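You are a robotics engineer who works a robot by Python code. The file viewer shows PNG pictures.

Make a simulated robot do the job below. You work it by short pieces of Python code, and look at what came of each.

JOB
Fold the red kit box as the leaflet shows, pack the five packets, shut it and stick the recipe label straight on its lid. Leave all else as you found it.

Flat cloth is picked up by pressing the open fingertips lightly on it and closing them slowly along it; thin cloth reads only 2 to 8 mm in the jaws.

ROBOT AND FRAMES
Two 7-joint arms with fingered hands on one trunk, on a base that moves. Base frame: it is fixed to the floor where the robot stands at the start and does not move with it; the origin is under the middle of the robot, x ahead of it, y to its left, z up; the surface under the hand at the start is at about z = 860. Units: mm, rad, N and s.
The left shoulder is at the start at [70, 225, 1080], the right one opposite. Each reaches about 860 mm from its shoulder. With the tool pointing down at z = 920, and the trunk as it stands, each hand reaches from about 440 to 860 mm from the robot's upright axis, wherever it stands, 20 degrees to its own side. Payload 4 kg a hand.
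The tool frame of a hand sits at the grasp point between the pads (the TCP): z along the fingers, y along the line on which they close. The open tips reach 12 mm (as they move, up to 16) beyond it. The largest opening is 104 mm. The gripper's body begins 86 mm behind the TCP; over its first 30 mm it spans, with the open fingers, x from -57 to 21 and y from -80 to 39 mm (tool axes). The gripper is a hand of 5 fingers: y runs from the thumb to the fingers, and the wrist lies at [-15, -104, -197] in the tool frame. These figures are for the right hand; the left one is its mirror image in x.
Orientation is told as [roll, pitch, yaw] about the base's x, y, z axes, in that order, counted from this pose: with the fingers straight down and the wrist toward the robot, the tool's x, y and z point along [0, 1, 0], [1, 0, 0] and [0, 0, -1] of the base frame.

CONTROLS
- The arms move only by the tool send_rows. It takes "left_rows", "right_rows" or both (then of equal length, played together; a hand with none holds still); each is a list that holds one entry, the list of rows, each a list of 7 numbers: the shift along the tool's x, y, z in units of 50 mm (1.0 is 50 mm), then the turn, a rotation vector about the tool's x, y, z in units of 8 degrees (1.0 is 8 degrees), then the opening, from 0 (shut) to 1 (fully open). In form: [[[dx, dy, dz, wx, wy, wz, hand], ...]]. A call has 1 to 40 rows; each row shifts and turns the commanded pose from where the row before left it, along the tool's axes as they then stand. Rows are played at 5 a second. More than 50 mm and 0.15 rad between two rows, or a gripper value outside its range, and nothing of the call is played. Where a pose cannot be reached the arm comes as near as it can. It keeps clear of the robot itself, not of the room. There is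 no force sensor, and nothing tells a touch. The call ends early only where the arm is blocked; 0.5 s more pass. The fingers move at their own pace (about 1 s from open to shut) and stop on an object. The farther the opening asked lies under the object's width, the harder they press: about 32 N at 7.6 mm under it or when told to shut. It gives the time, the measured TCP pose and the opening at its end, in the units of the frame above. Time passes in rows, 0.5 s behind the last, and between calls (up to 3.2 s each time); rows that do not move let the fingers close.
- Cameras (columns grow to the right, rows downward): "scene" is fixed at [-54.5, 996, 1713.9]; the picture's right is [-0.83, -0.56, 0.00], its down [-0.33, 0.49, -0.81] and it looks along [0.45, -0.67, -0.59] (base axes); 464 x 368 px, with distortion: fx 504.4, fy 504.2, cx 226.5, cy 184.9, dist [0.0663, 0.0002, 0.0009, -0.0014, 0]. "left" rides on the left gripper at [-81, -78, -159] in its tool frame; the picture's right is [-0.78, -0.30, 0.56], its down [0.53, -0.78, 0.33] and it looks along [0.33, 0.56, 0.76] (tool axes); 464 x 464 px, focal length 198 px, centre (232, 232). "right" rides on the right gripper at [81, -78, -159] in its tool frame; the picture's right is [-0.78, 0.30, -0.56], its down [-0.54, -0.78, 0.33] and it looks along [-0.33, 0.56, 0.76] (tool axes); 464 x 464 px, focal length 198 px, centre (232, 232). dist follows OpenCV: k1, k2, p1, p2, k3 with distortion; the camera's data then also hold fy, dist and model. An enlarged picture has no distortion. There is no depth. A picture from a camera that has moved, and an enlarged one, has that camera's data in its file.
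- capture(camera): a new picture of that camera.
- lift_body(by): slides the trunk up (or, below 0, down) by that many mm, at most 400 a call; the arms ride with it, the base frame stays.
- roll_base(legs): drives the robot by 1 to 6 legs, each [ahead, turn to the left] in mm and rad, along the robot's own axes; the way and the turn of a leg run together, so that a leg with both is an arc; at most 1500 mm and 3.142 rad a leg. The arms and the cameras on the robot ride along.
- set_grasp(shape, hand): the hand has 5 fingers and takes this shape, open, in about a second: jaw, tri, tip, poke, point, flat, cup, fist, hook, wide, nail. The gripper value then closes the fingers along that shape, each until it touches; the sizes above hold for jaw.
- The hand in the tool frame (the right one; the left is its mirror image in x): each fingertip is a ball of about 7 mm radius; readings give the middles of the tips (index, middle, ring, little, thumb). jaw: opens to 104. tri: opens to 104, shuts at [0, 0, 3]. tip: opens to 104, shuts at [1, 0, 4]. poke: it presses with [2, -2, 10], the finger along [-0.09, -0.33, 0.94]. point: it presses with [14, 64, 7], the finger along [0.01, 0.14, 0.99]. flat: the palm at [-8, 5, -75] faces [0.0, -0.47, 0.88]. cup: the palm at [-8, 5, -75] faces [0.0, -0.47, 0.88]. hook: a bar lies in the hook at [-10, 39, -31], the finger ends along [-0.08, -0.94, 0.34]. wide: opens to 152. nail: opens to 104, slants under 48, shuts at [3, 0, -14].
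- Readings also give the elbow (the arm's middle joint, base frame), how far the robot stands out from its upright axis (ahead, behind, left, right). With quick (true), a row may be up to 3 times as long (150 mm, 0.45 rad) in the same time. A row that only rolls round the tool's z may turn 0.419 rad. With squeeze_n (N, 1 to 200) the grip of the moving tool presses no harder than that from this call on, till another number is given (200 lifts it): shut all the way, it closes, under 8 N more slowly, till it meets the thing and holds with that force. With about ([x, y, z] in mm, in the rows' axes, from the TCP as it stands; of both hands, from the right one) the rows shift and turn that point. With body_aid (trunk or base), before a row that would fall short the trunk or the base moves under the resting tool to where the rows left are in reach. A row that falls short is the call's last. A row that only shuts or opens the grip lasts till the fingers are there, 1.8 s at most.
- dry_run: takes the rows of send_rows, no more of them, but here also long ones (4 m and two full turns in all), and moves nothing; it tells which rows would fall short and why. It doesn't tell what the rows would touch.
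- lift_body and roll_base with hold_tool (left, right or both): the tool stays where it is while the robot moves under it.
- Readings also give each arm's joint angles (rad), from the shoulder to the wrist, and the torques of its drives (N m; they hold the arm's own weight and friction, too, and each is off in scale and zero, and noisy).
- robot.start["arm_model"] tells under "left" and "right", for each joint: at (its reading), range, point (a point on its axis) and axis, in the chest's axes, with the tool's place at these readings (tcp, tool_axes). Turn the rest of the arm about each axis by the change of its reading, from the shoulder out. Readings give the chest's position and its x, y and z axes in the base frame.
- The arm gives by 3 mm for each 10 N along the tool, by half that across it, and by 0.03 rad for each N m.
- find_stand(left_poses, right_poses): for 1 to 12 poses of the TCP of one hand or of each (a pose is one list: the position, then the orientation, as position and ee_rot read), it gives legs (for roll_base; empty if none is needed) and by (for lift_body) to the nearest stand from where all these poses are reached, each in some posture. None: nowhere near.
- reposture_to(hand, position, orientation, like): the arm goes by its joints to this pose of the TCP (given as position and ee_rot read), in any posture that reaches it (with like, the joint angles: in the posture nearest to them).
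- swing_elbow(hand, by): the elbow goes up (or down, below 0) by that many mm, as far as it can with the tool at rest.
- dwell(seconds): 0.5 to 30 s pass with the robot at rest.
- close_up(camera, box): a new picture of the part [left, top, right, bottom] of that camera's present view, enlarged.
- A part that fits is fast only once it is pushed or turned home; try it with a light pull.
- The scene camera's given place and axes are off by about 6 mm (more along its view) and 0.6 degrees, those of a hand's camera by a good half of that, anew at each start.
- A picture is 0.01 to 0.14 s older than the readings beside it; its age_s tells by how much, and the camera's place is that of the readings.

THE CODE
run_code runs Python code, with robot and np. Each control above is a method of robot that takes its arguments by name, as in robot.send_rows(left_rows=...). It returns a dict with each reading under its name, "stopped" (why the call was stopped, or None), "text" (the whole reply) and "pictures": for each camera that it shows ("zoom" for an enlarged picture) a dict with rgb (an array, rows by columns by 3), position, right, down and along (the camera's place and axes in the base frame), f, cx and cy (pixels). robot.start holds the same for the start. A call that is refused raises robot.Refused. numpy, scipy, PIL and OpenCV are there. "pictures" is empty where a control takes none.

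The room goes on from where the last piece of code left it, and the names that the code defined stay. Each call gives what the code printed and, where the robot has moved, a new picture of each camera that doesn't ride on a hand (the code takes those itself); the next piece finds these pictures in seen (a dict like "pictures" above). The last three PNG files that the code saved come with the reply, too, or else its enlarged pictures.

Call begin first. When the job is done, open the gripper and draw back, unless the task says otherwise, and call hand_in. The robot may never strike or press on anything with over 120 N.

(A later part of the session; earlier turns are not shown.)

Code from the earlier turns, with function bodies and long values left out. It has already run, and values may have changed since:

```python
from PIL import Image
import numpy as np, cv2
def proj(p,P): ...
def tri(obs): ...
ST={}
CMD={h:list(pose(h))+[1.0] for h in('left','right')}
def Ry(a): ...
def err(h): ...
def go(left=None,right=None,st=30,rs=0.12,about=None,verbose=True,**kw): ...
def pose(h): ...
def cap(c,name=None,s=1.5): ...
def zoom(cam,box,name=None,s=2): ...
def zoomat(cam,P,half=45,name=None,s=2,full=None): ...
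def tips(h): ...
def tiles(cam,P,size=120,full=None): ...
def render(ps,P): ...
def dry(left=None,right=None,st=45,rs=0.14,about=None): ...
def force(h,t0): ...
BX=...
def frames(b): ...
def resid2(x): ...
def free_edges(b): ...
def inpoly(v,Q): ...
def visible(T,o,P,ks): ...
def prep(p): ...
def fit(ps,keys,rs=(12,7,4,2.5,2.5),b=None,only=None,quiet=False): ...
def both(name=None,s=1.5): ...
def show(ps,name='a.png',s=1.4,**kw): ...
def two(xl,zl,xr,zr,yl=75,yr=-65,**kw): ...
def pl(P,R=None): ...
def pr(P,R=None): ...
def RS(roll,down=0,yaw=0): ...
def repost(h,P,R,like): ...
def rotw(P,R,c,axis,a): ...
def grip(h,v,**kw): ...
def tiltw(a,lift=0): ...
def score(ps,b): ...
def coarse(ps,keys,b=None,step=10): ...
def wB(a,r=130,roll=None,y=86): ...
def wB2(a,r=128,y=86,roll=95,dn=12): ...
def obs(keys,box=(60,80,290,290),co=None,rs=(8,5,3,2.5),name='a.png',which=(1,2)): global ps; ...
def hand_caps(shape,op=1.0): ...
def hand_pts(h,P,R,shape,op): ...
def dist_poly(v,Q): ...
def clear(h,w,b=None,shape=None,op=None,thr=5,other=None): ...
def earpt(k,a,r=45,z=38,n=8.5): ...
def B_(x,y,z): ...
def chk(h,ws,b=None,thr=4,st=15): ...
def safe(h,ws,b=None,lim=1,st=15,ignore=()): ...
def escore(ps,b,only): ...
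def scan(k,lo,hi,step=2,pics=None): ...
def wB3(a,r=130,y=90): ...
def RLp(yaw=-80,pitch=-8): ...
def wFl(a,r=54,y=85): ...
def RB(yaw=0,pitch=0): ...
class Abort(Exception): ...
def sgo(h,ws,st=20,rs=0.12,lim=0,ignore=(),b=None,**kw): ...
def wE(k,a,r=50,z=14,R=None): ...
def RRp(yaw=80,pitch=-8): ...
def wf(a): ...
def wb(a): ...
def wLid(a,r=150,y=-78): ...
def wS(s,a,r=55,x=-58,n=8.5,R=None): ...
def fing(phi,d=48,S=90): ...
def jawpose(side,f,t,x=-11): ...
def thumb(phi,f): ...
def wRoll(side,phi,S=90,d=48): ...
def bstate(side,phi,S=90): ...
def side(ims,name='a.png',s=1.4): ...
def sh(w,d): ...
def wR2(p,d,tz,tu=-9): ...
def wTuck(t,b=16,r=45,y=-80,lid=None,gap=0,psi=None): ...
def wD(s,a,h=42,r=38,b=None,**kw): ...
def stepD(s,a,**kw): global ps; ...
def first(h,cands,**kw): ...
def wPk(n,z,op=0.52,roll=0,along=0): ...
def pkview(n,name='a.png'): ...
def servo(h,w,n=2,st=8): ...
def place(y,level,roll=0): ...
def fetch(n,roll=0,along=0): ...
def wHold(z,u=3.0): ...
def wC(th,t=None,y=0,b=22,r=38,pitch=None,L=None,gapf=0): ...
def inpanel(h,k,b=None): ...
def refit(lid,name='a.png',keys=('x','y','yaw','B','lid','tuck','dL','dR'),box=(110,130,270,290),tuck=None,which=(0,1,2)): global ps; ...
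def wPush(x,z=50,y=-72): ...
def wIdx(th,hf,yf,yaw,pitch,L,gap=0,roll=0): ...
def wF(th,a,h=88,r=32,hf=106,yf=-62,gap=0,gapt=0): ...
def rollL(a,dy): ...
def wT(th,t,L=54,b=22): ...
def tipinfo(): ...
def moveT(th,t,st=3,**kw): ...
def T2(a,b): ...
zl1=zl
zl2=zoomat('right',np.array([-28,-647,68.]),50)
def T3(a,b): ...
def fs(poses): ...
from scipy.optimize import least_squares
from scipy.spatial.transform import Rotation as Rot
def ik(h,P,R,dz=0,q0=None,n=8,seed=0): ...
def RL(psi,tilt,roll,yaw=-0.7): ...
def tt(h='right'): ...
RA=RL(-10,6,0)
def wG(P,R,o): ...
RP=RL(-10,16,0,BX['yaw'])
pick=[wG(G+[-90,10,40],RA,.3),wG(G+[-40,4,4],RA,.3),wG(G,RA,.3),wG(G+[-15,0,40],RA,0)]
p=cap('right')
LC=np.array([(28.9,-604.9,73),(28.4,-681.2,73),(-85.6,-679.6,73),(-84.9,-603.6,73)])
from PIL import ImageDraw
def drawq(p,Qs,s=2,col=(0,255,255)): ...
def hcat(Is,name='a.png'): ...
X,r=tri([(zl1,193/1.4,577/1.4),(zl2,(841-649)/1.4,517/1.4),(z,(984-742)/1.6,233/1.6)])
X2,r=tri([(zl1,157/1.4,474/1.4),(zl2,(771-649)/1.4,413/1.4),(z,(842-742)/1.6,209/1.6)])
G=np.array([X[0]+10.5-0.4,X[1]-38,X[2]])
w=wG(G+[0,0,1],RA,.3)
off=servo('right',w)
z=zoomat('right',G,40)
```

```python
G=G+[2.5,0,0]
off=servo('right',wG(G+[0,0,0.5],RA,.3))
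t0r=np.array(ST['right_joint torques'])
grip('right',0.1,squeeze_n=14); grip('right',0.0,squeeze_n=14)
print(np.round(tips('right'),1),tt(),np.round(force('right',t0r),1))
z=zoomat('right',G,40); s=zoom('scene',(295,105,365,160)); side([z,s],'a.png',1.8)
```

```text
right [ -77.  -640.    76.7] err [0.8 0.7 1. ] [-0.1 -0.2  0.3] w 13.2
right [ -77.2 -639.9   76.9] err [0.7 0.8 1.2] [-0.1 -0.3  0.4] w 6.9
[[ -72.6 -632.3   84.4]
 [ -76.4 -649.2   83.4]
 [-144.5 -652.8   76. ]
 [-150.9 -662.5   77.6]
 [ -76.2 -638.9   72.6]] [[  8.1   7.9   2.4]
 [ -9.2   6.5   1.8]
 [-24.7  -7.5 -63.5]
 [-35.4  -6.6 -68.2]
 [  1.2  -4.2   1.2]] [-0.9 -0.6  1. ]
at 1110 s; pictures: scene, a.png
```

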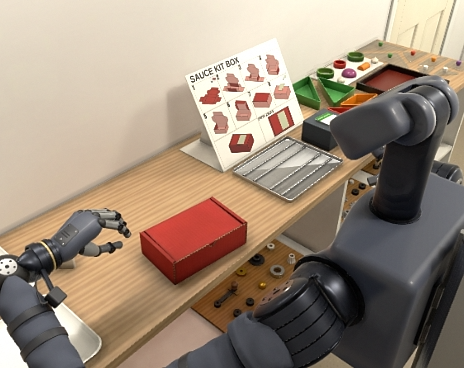

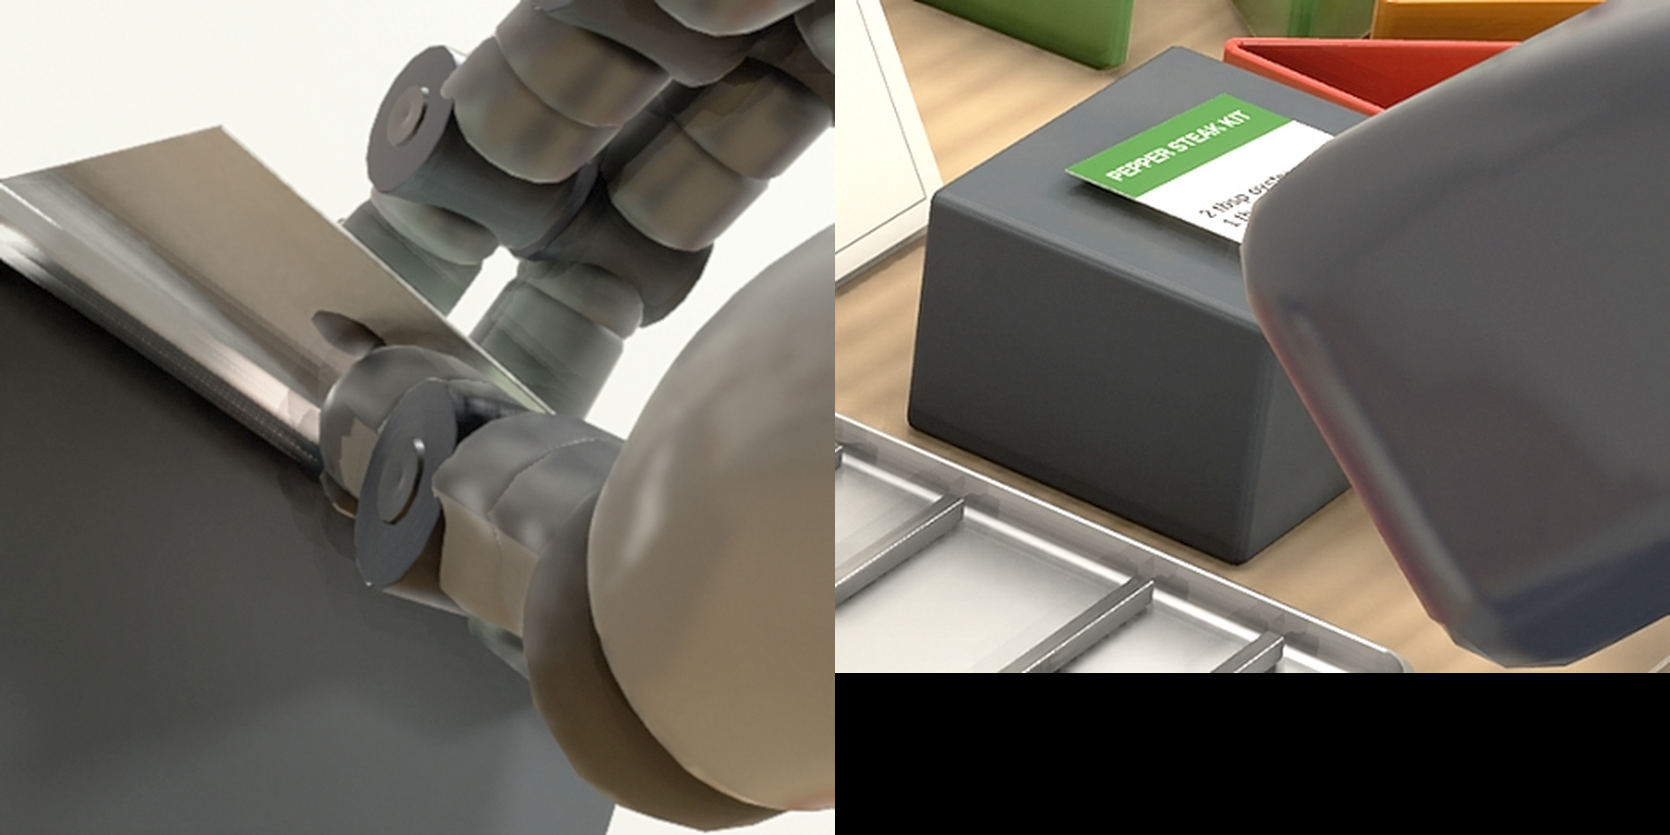

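```python
P,R,o=CMD['right']
go(right=[(P+[-3,0,12],R,0),(P+[-8,0,40],R,0)],st=5,verbose=False); print(ST['right_gripper_width'],tt(),np.round(force('right',t0r),1))
p=cap('right'); s=zoom('scene',(295,95,365,150)); side([p,s],'a.png',1.8)
```

```text
4.0 [[  7.8   6.4   2.8]
 [ -9.2   5.3   3. ]
 [-25.7  -4.9 -65.8]
 [-37.1  -4.6 -70.1]
 [  0.6  -4.    0.6]] [ 3.7 -1.6  0.8]
at 1112 s; pictures: scene, a.png
```

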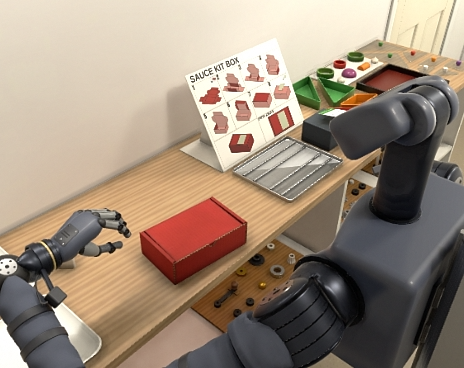

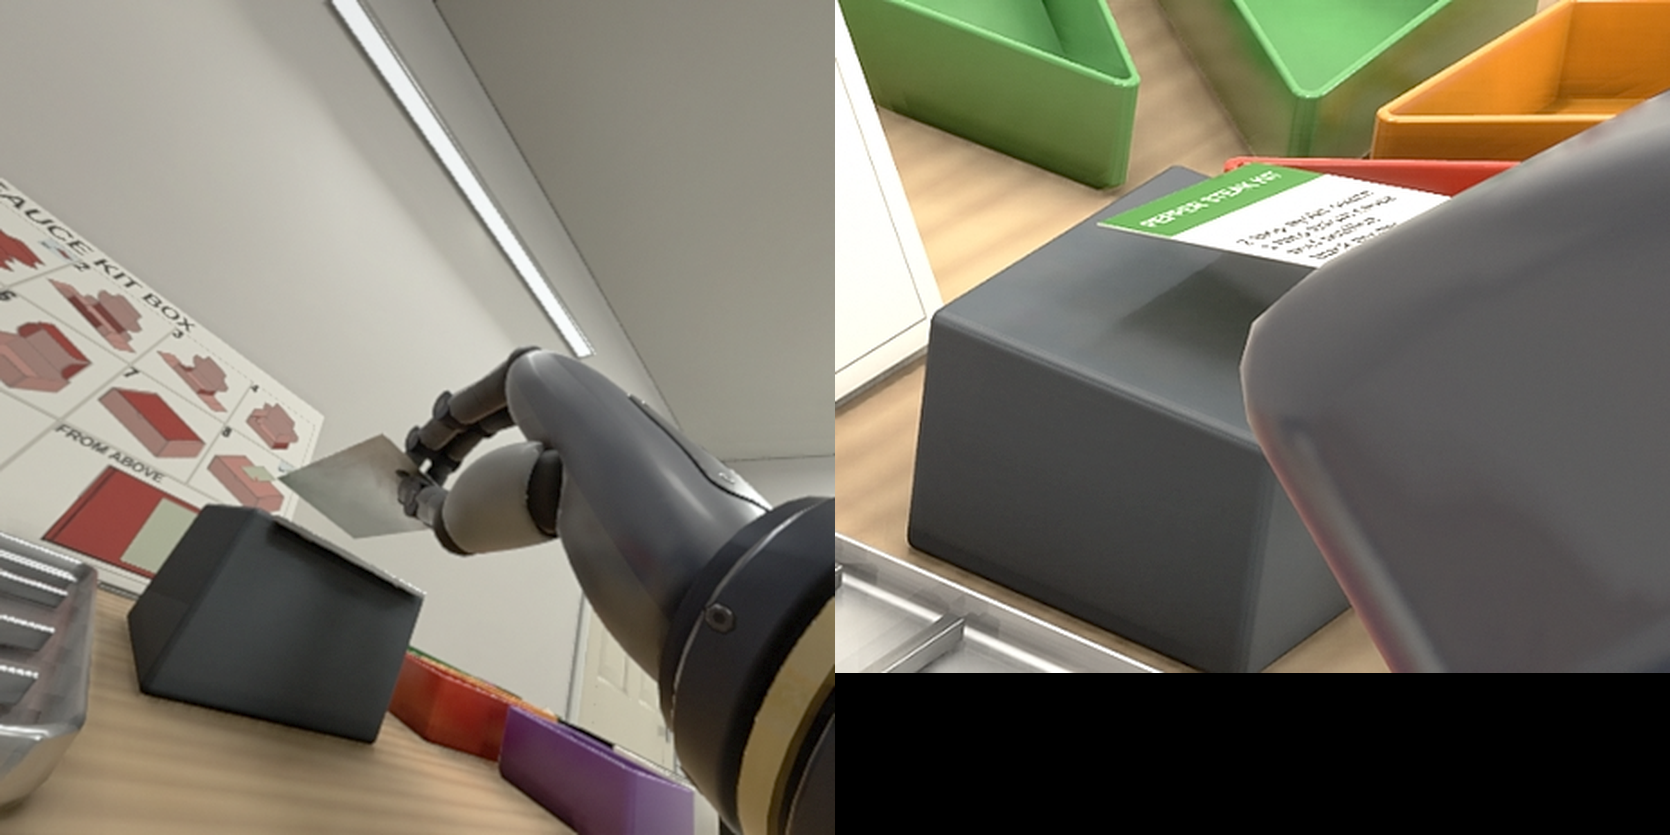

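```python
LQ=np.array([(57,38,0),(57,-38,0),(-57,-38,0),(-57,38,0)],float)  # FL FR NR NL
def lfit(obs,x0):
    def f(x):
        Q=LQ@Rot.from_rotvec(x[3:]).as_matrix().T+x[:3]; return np.concatenate([(proj(p,Q[i])-[u,v])*np.linalg.norm(Q[i]-p['position'])/p['f']*wt for p,i,u,v,wt in obs])
    r=least_squares(f,x0); return r.x,np.round(r.fun,1)
def lshow(x):
    P,R=pose('right'); Rl=Rot.from_rotvec(x[3:]).as_matrix(); print('centre',np.round(x[:3],1),'yaw,pitch,roll',np.round(Rot.from_matrix(Rl).as_euler('ZYX',degrees=True),1))
    print('tips in label',np.round((np.array(tips('right'))[[0,1,4]]-x[:3])@Rl,1).tolist())
    return R.T@(x[:3]-P),R.T@Rl
x,res=lfit([(p,0,278/1.8,478/1.8,1),(p,1,356/1.8,538/1.8,1),(p,3,384/1.8,434/1.8,1),(s,0,(1098-835)/1.8,223/1.8,0.3),(s,1,(1256-835)/1.8,163/1.8,0.3)],np.r_[-35,-640,105,0,0.2,0]); print(res)
LH=lshow(x)
zr=zoom('right',(140,225,250,335)); 
hcat([drawq(zr,[LQ@Rot.from_rotvec(x[3:]).as_matrix().T+x[:3]],2)])
```

```text
[-1.8 -0.8  1.   1.1  0.3  0.2  0.4 -1.5  0.4 -2. ]
centre [ -42.9 -639.6  107.8] yaw,pitch,roll [-0.9  8.1  7.2]
tips in label [[-39.1, 6.6, 8.3], [-41.7, -10.2, 9.3], [-42.1, -1.4, -1.2]]
at 1112 s; pictures: a.png
```

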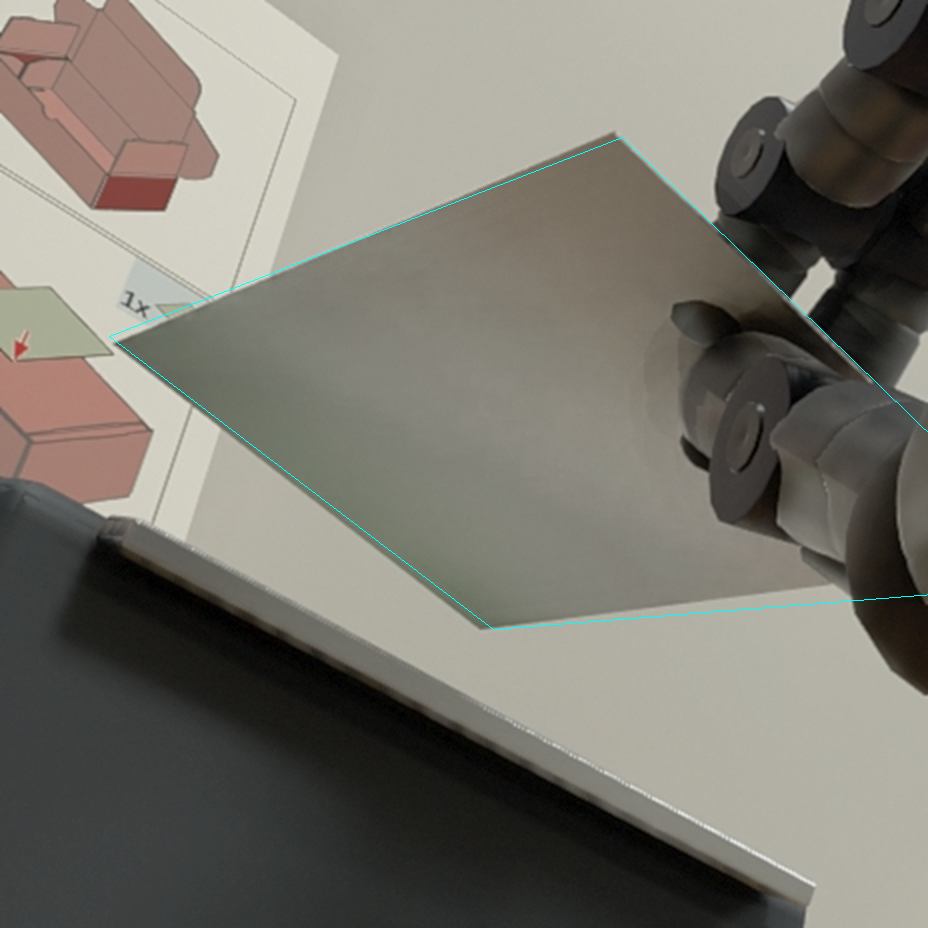

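```python
RP=RL(-10,8,0,BX['yaw'])
carry=[wG([-60,-560,145],RA,0),wG([-20,-400,145],RL(-10,7,0,-2),0),wG([-20,-200,145],RL(-10,8,0,-5),0),wG(B_(-20,-60,145),RP,0),wG(B_(-46,-20,145),RP,0)]
print(dry(right=carry))
go(right=carry[:3],st=16,verbose=False); print(ST['right_gripper_width'],ST['right_joint angles'],err('right'))
zr2=zoom('right',(140,225,250,335)); side([zr,zr2],'a.png')
```

```text
ok
2.9 [-0.082, 0.22, -0.356, 2.224, 1.562, 0.63, -1.744] (array([-0.95, -0.43,  1.39]), array([ 0.08, -0.11, -0.04]))
at 1120 s; pictures: scene, a.png
```

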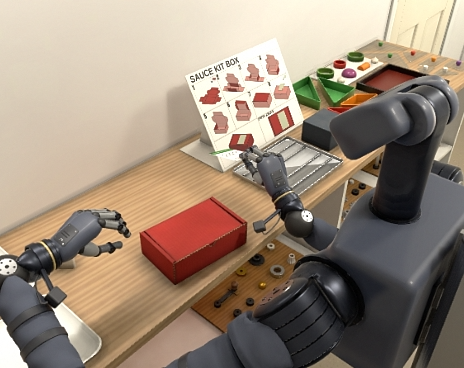

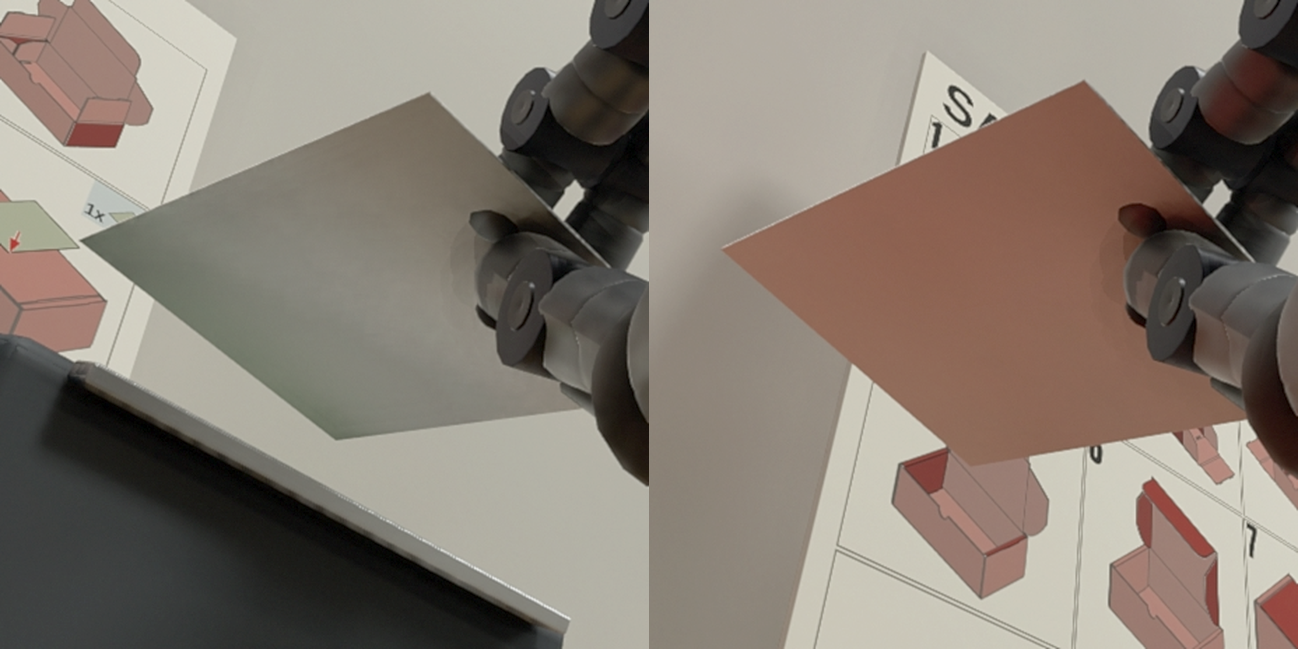

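```python
RLp=RB(-75,0)
wl=[(B_(20,130,190),RB(-80,-20),0.0),(B_(35,60,170),RLp,0.0)]
print(dry(left=wl))
if dry(left=wl)=='ok': go(left=wl,st=30,verbose=False)
go(right=carry[3:],st=16,verbose=False); print(ST['right_gripper_width'],ST['right_joint angles'],err('right'),err('left'))
pl_=cap('left'); zL=zoomat('left',B_(0,-20,110),60); zS=zoomat('scene',B_(0,-20,110),30); zR=zoom('right',(140,225,250,335))
side([pl_,zL,zS,zR],'a.png',1.05)
```

```text
ok
3.2 [0.096, -0.028, -1.075, 1.998, 1.251, 1.206, -1.976] (array([-1.17,  1.21,  2.29]), array([ 0.04, -0.11, -0.13])) (array([ 1.  , -0.61,  1.2 ]), array([-0.04, -0.12, -0.04]))
at 1126 s; pictures: scene, a.png
```

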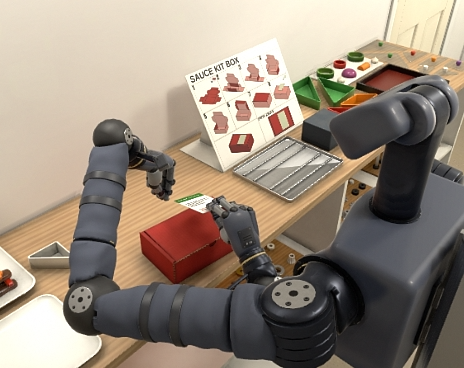

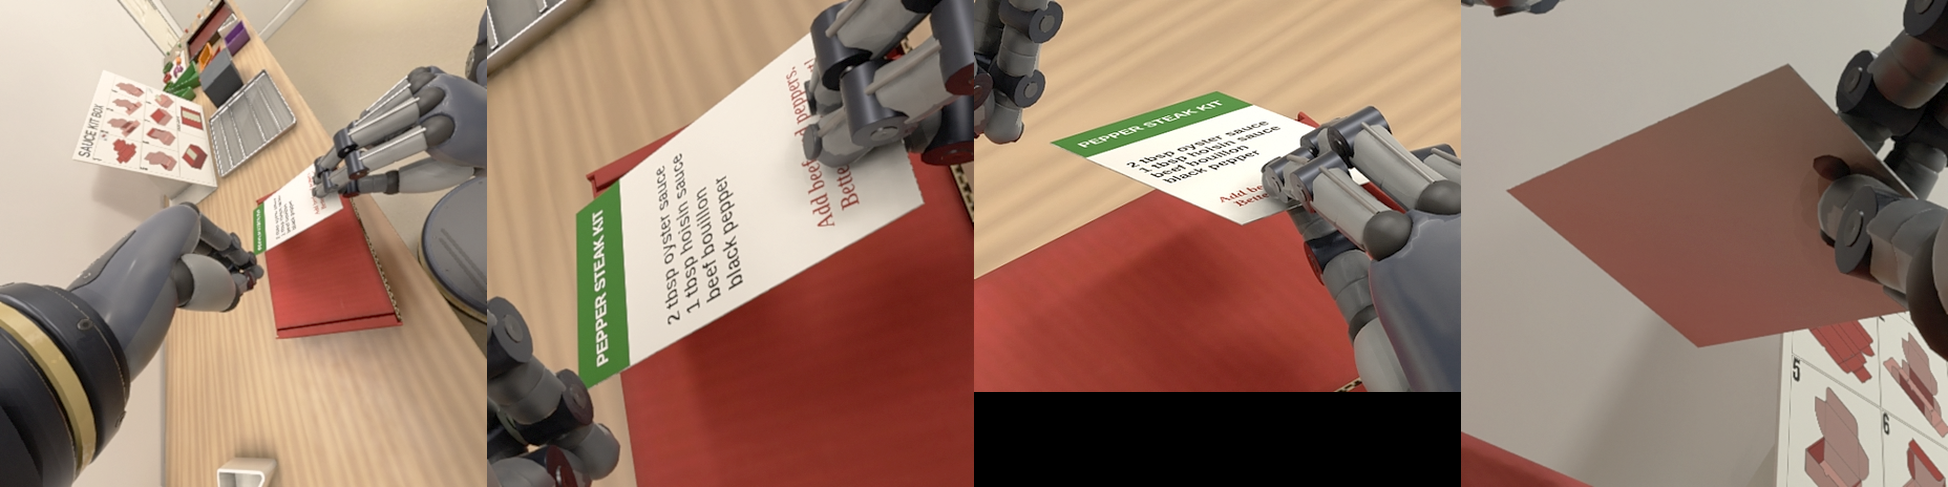

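```python
from scipy.ndimage import map_coordinates, gaussian_filter
s_=1.05
ob=[(zL,1,(577-487)/s_,213/s_,1),(zL,3,(923-487)/s_,204/s_,1),(zS,0,(1051-974)/s_,142/s_,.3),(zS,1,(1218-974)/s_,91/s_,.3),(zS,3,(1244-974)/s_,224/s_,.3),(zR,0,(1507-1461)/s_,190/s_,1),(zR,1,(1698-1461)/s_,347/s_,1),(zR,3,(1788-1461)/s_,64/s_,1)]
x,res=lfit(ob,np.r_[B_(0,-20,135),0,0.2,0]); print(res); lshow(x)
def lq(x): return LQ@Rot.from_rotvec(x[3:]).as_matrix().T+x[:3]
def ledge(pics,x,wts=None,rs=(3,2,1.2),thr=18):
    x=np.array(x,float); wts=wts or [1]*len(pics)
    T_=np.linspace(0.04,0.96,24); S=np.concatenate([LQ[i]+T_[:,None]*(LQ[(i+1)%4]-LQ[i]) for i in range(4)]); D=np.concatenate([np.tile((LQ[(i+1)%4]-LQ[i])/np.linalg.norm(LQ[(i+1)%4]-LQ[i]),(24,1)) for i in range(4)])
    for r in rs:
        Rl=Rot.from_rotvec(x[3:]).as_matrix(); M=[]
        for p,wt in zip(pics,wts):
            P=S@Rl.T+x[:3]; uv=proj(p,P); t=proj(p,P+D@Rl.T)-uv; n=np.stack([-t[:,1],t[:,0]],1); n/=np.linalg.norm(n,axis=1)[:,None]
            sc=p['f']/np.linalg.norm(P-p['position'],axis=1); H,W=p['rgb'].shape[:2]
            s=np.linspace(-1,1,41)[None]*(r*sc)[:,None]; q=uv[:,None]+s[...,None]*n[:,None]-0.5
            im=gaussian_filter(p['rgb'].astype(float),(0.8,0.8,0))
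            def smp(d): return np.stack([map_coordinates(im[...,c],[q[...,1]+d*n[:,None,1],q[...,0]+d*n[:,None,0]],order=1,mode='nearest') for c in range(3)],-1)
            g=np.linalg.norm(smp(1.2)-smp(-1.2),axis=-1); k=g.argmax(1); gm=g.max(1)
            ok=(gm>thr)&(k>0)&(k<40)&(uv[:,0]>4)&(uv[:,1]>4)&(uv[:,0]<W-4)&(uv[:,1]<H-4)
            M.append((p,S[ok],(uv+s[np.arange(len(k)),k][:,None]*n)[ok],n[ok],sc[ok]/wt))
        def f(x):
            Rl=Rot.from_rotvec(x[3:]).as_matrix(); return np.concatenate([((proj(p,S_@Rl.T+x[:3])-m)*n).sum(1)/sc for p,S_,m,n,sc in M if len(S_)])
        o=least_squares(f,x,loss='soft_l1',f_scale=0.3,x_scale=[1,1,1,.02,.02,.02]); x=o.x
    print('n',[len(m[1]) for m in M],'med',np.round(np.median(abs(o.fun)),2)); return x
x=ledge([zL,zR,zS],x,[1,1,0.2]); LH=lshow(x)
ps=[cap('left'),zoomat('left',B_(0,0,60),115),zoom('scene',(130,185,255,290))]
fit(ps[1:],['x','y','yaw'],rs=(4,2.5,2))
show(ps[1:],'b.png')
hcat([drawq(p_,[lq(x)],1.4) for p_ in (zL,zR,zS)])
def inbox(x):
    Mi=np.linalg.inv(frames(BX)['base']); Q=lq(x)@Mi[:3,:3].T+Mi[:3,3]; Rl=Mi[:3,:3]@Rot.from_rotvec(x[3:]).as_matrix()
    print('corners in box',np.round(Q,1).tolist(),'ypr',np.round(Rot.from_matrix(Rl).as_euler('ZYX',degrees=True),1))
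inbox(x)
```

```text
[-1.8  0.1  1.4 -0.4 -1.  -0.8 -0.7 -0.5 -1.  -0.6 -0.5 -0.1  0.7  1.9 -0.1 -0.7]
centre [-56.6   3.1 135.8] yaw,pitch,roll [-7.  14.6 10.5]
tips in label [[-46.4, 10.1, 5.8], [-48.9, -6.6, 5.3], [-49.0, 1.2, -4.9]]
n [70, 59, 48] med 0.12
centre [-58.9   3.3 135.7] yaw,pitch,roll [-6.5 14.7 10.2]
tips in label [[-44.2, 10.6, 6.3], [-46.8, -6.0, 5.6], [-46.8, 1.8, -4.5]]
{'x': -51.5, 'y': 21.5, 'yaw': -8.4} n 407 med 0.53
corners in box [[51.0, 20.1, 127.8], [50.0, -54.7, 114.7], [-60.2, -58.3, 143.7], [-59.2, 16.6, 156.8]] ypr [ 1.8 14.7 10.2]
at 1126 s; pictures: b.png, a.png
```

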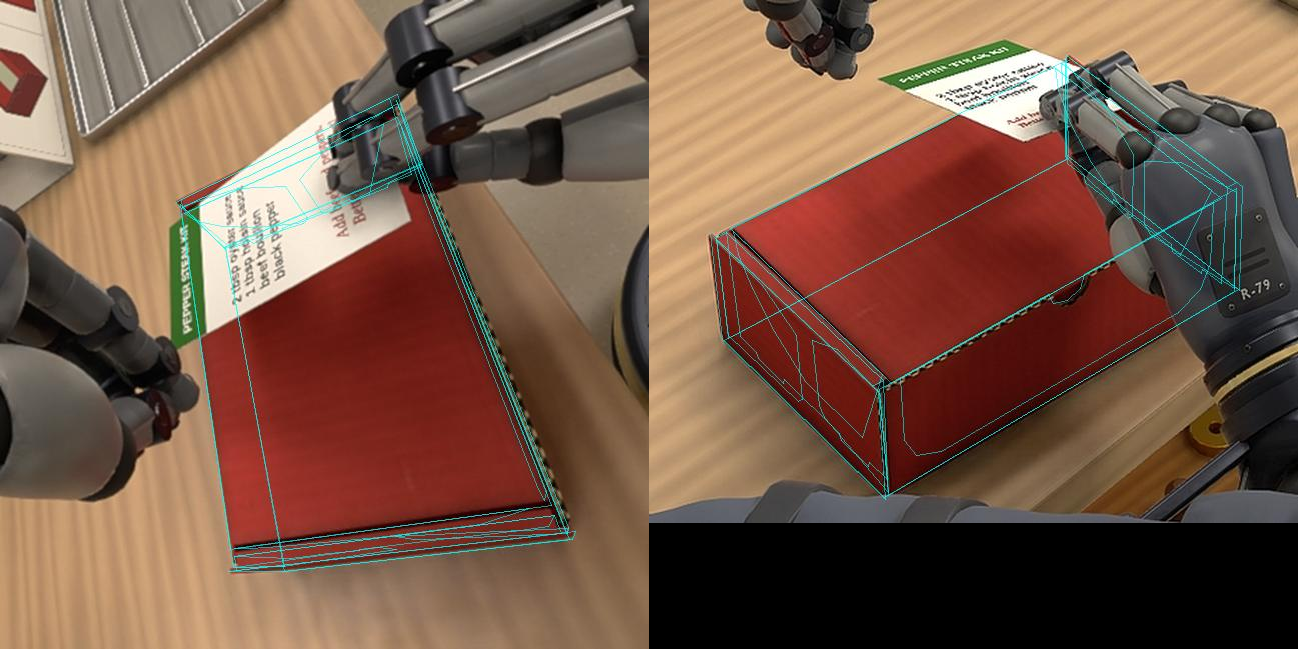

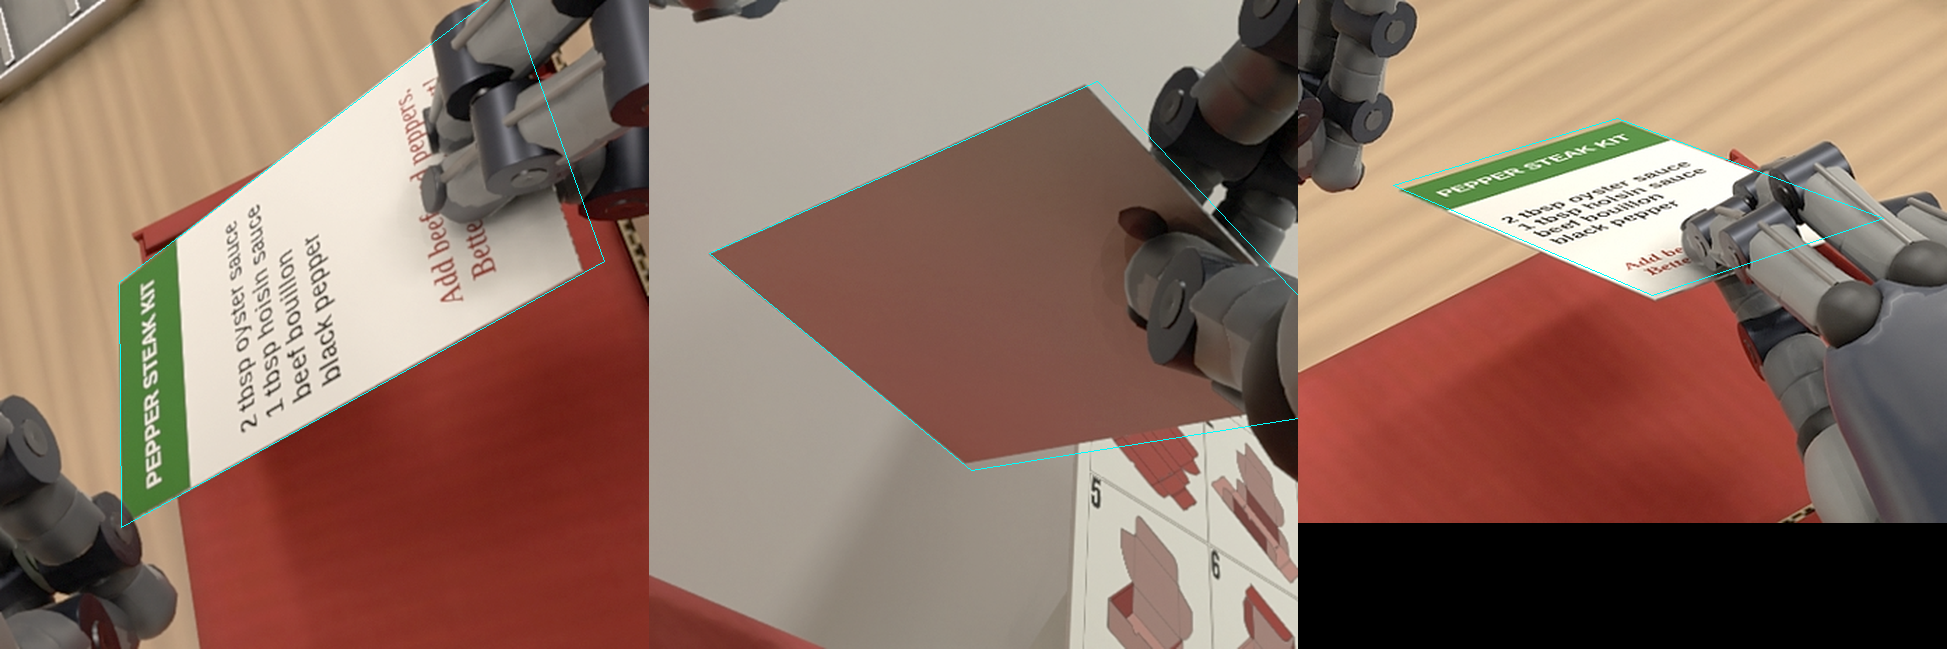

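```python
best=[]
for a,b in [(57,38),(56,37.5),(55,37),(55.5,37),(55,36.5),(54,36)]:
    LQ=np.array([(a,b,0),(a,-b,0),(-a,-b,0),(-a,b,0)],float); xx,res=lfit(ob,x); print(a,b,np.round(np.sqrt((res**2).mean()),2))
LQ=np.array([(55.5,37.2,0),(55.5,-37.2,0),(-55.5,-37.2,0),(-55.5,37.2,0)],float)
x,res=lfit(ob,x); x=ledge([zL,zR,zS],x,[1,1,0.2]); LH=lshow(x); inbox(x)
hcat([drawq(p_,[lq(x)],1.4) for p_ in (zL,zR,zS)])
def topview(cam='left',z=68,name='b.png',s=4,Qs=(),pp=None):
    xs=np.arange(80,-80,-1/s); ys=np.arange(125,-125,-1/s); Xg,Yg=np.meshgrid(xs,ys,indexing='ij'); M=frames(BX)['base']
    P=np.stack([Xg,Yg,np.full_like(Xg,z)],-1)@M[:3,:3].T+M[:3,3]
    pp=pp or tiles(cam,P,120); im=render(pp,P); I=Image.fromarray((255*(np.asarray(im)/255.)**0.75).astype(np.uint8)); d=ImageDraw.Draw(I)
    f=lambda q:((125-q[1])*s,(80-q[0])*s)
    for Q in [[(68,108.8),(68,-108.8),(-68,-108.8),(-68,108.8)],LQ[:,:2]+[0,-20]]+list(Qs):
        d.line([f(q) for q in list(Q)+[Q[0]]],fill=(0,255,255),width=1)
    I.save(name); return pp
pp=topview()
```

```text
57 38 0.93
56 37.5 0.64
55 37 0.47
55.5 37 0.5
55 36.5 0.5
54 36 0.64
n [80, 77, 47] med 0.1
centre [-57.2   3.8 136.1] yaw,pitch,roll [-6.5 15.4  9.6]
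tips in label [[-45.8, 9.6, 5.3], [-48.4, -7.0, 4.4], [-48.2, 1.0, -5.7]]
corners in box [[50.9, 20.2, 127.4], [50.1, -53.3, 115.5], [-56.9, -56.8, 144.9], [-56.0, 16.6, 156.8]] ypr [ 1.9 15.4  9.6]
at 1126 s; pictures: a.png, b.png
```

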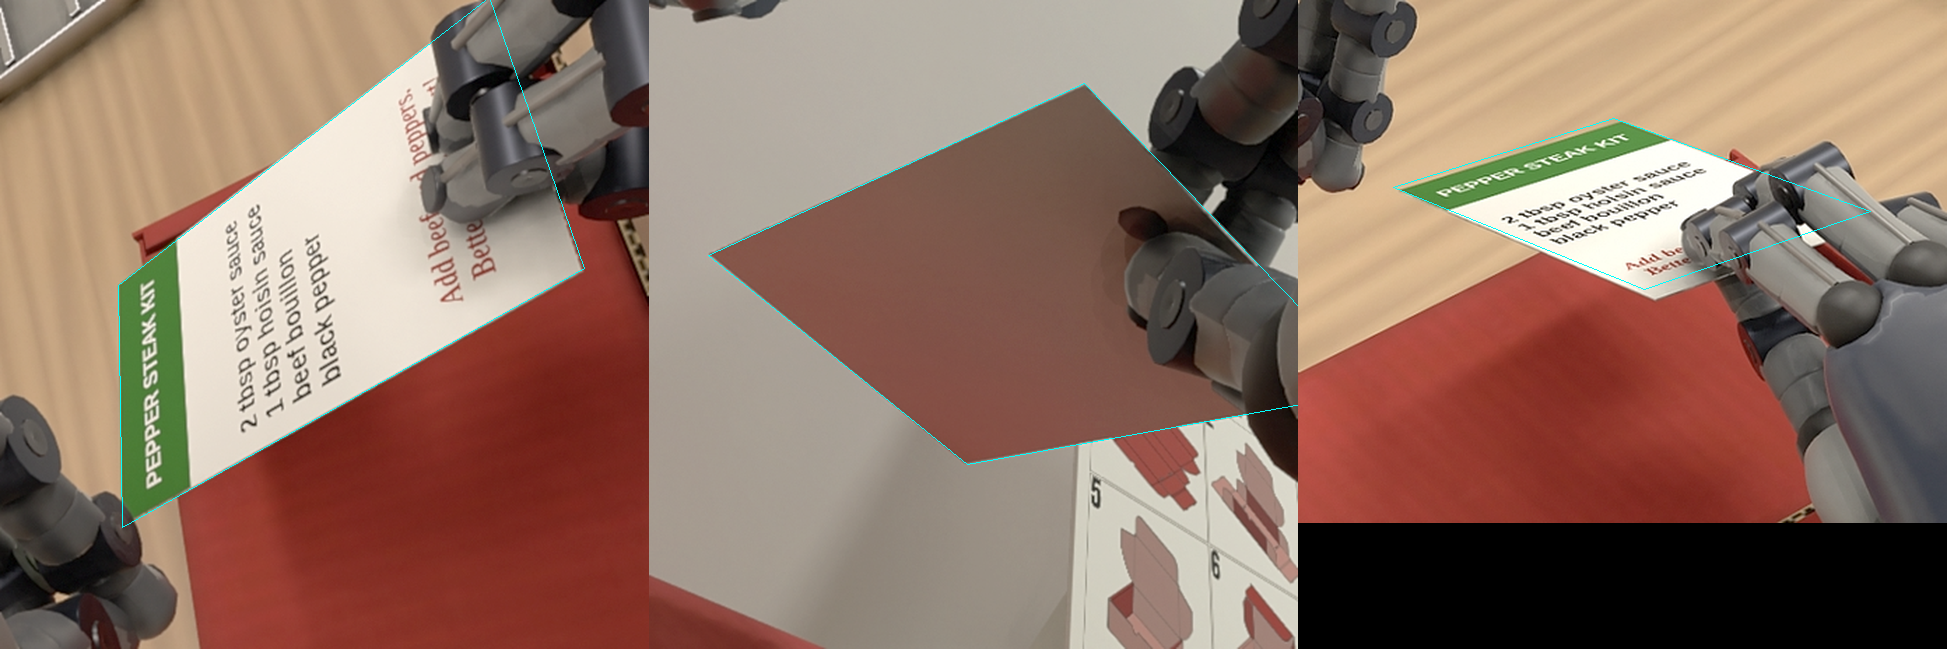

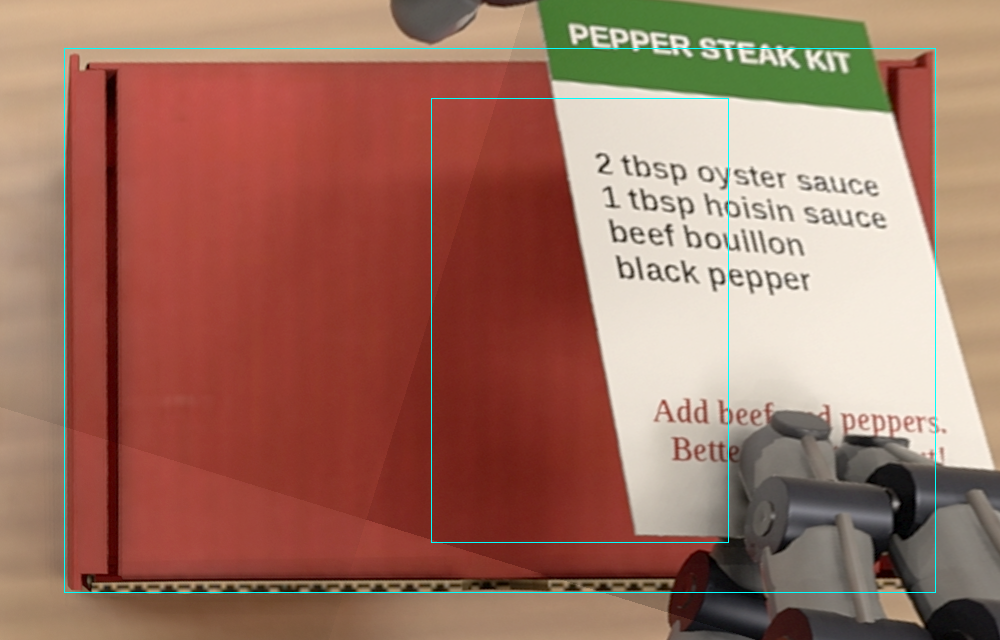

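```python
BX['yaw']+=0.2; BX['y']-=0.4
def lhand():
    P,R=pose('right'); return np.r_[P+R@LH[0],Rot.from_matrix(R@LH[1]).as_rotvec()]
def lmeasure(name='a.png',rs=(5,3,2,1.2)):
    global x,LH,zL,zR,zS
    x=lhand(); zL=zoomat('left',x[:3],52); zR=zoom('right',(135,225,250,340)); zS=zoomat('scene',x[:3],30)
    x=ledge([zL,zR],x,[1,1],rs=rs); LH=lshow(x); inbox(x)
    if name: hcat([drawq(p_,[lq(x)],1.4) for p_ in (zL,zR,zS)],name)
def lgoal(gap,al=15,dx=0):
    Bm=frames(BX)['base'][:3,:3]; Rl=Bm@Ry(al); c=B_(55.5+dx,-20,68.3+gap)-Rl@[55.5,0,0]
    R=Rl@LH[1].T; P=c-R@LH[0]
    Pa,Ra=pose('right'); Pc,Rc,o=CMD['right']; R2=R@Ra.T@Rc; U,_,Vt=np.linalg.svd(R2)
    return (P+(Pc-Pa),U@Vt,0.0)
w=lgoal(14); print(np.round(w[0]),dry(right=[w]),clear('right',lgoal(0),shape='jaw',thr=8,other=False))
go(right=[w],st=12,rs=0.06,verbose=False); print(err('right'))
lmeasure()
```

```text
[-99.   8. 105.] ok thumb-F:-1 thumb-lid:3 thumb-tuck:3
(array([-0.27,  1.69,  1.67]), array([-0.03,  0.06, -0.07]))
n [84, 40] med 0.26
centre [-51.7   1.1  97.7] yaw,pitch,roll [-7.4 13.9  0.8]
tips in label [[-45.1, 10.7, 4.4], [-47.9, -5.9, 3.8], [-47.9, 2.0, -6.4]]
corners in box [[56.2, 18.2, 84.8], [57.0, -56.2, 83.8], [-50.7, -57.8, 110.5], [-51.6, 16.6, 111.5]] ypr [ 0.8 13.9  0.8]
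at 1127 s; pictures: scene, a.png
```

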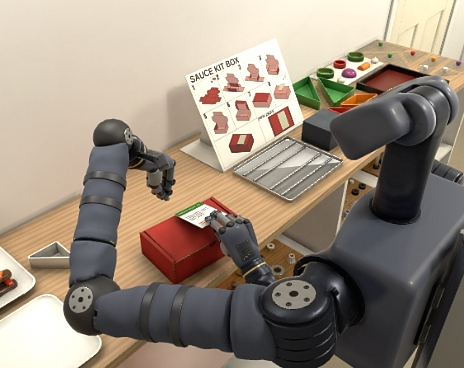

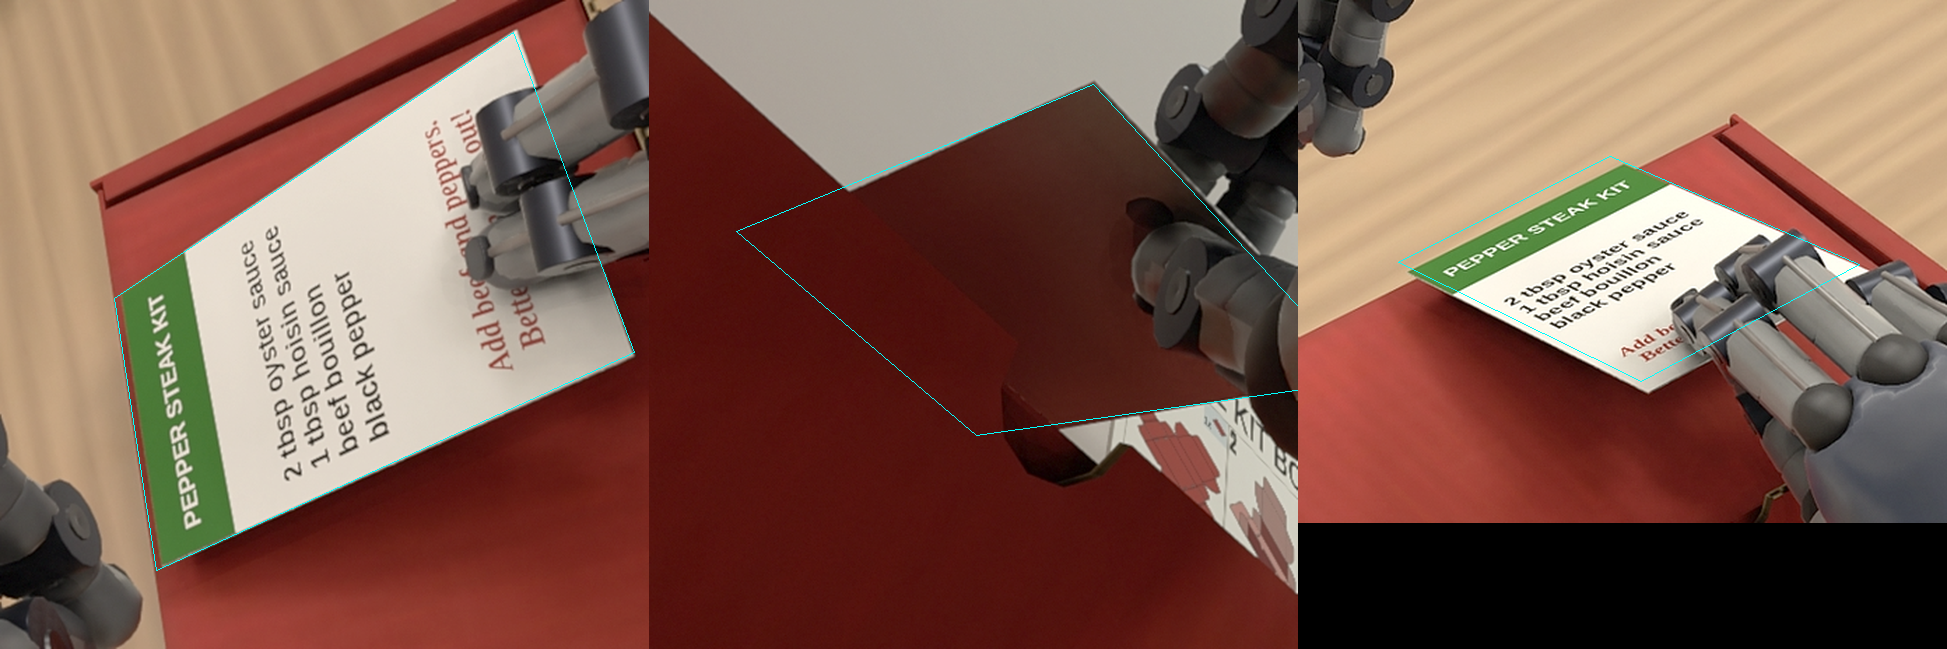

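```python
ob=[(zL,0,163/1.4,567/1.4,1),(zL,1,120/1.4,294/1.4,1),(zL,2,517/1.4,30/1.4,1),(zL,3,634/1.4,354/1.4,1),(zR,3,(1094-649)/1.4,82/1.4,1)]
x,res=lfit(ob,x); print(res); x=ledge([zL,zR],x,rs=(1.0,0.8)); LH=lshow(x); inbox(x)
hcat([drawq(p_,[lq(x)],1.4) for p_ in (zL,zR,zS)])
for al in (15,17,19): w=lgoal(0,al); print(al,np.round(w[0]),clear('right',w,shape='jaw',thr=8,other=False),dry(right=[w]))
```

```text
[-0.2  0.1  0.2  0.1 -0.1 -0.2  0.2 -0.  -0.2  0. ]
n [85, 41] med 0.11
centre [-52.4   0.9  97.2] yaw,pitch,roll [-8.2 15.2 -0. ]
tips in label [[-44.8, 10.3, 4.2], [-47.4, -6.3, 3.3], [-47.2, 1.6, -6.8]]
corners in box [[55.6, 17.0, 82.6], [55.5, -57.4, 82.6], [-51.6, -57.3, 111.7], [-51.5, 17.1, 111.7]] ypr [-0.1 15.2 -0. ]
15 [-99.   8.  91.] thumb-F:-2 thumb-lid:2 thumb-tuck:2 ok
17 [-98.   8.  94.] thumb-F:2 thumb-lid:6 thumb-tuck:6 ok
19 [-97.   8.  98.] thumb-F:7 ok
at 1127 s; pictures: scene, a.png
```

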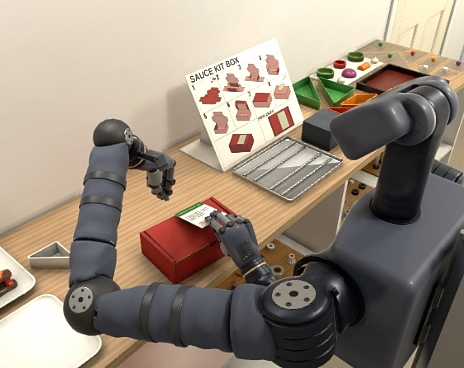

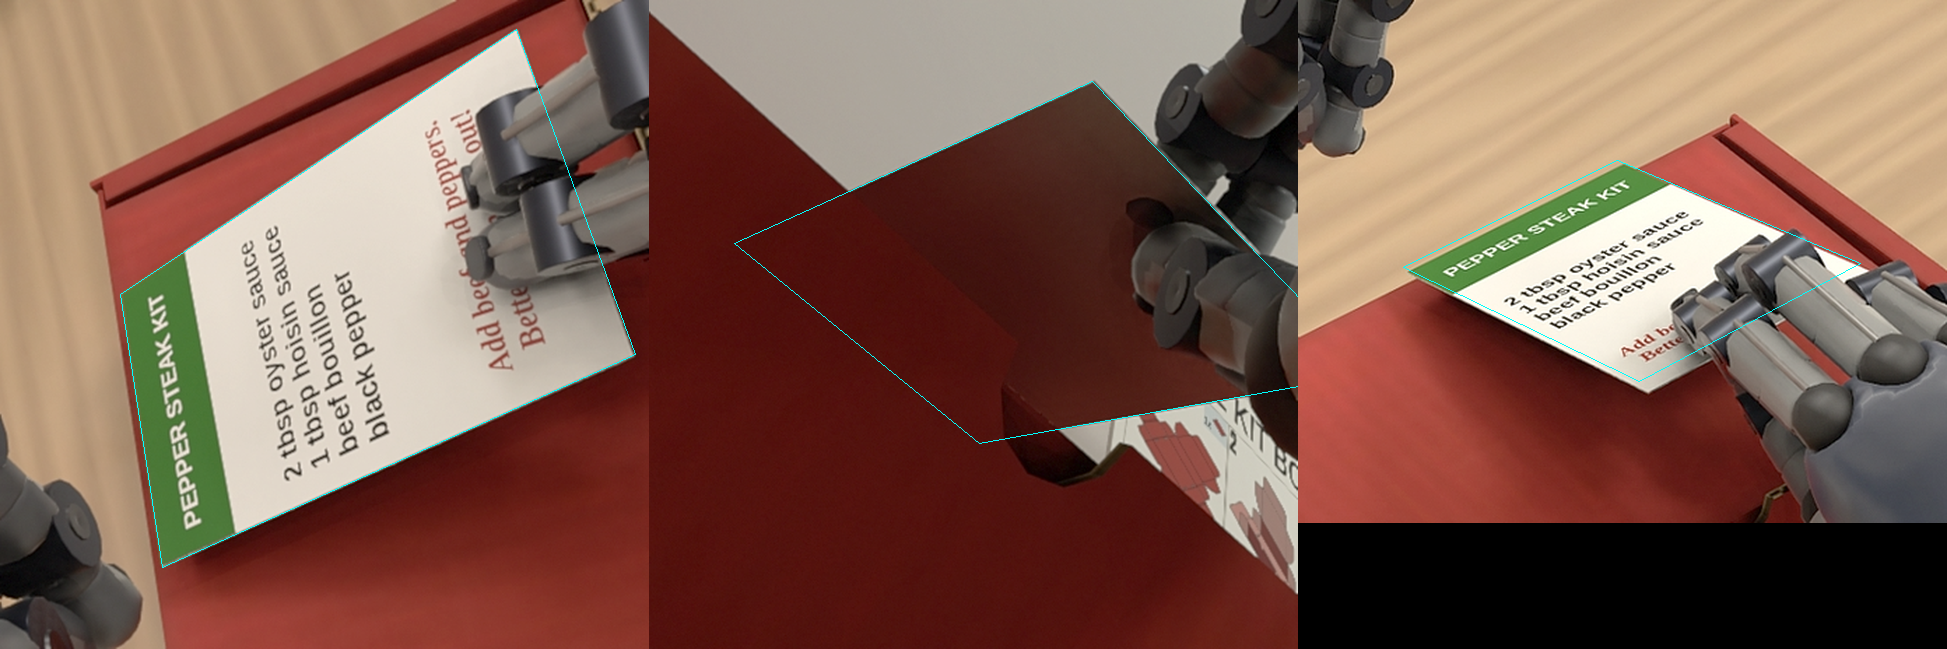

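```python
go(right=[lgoal(-1.0,17)],st=3,rs=0.03,verbose=False); print(err('right'))
lmeasure(rs=(2.5,1.5,1.0))
```

```text
(array([-0.74, -0.46,  1.42]), array([-0.12, -0.28, -0.24]))
n [83, 30] med 0.1
centre [-52.2   1.   85.8] yaw,pitch,roll [-7.8 15.1  0.3]
tips in label [[-43.8, 8.4, 3.3], [-46.6, -8.1, 2.6], [-46.6, -0.2, -7.5]]
corners in box [[55.5, 17.5, 71.5], [55.9, -56.9, 71.1], [-51.2, -57.6, 100.0], [-51.6, 16.8, 100.4]] ypr [ 0.4 15.1  0.3]
at 1129 s; pictures: scene, a.png
```

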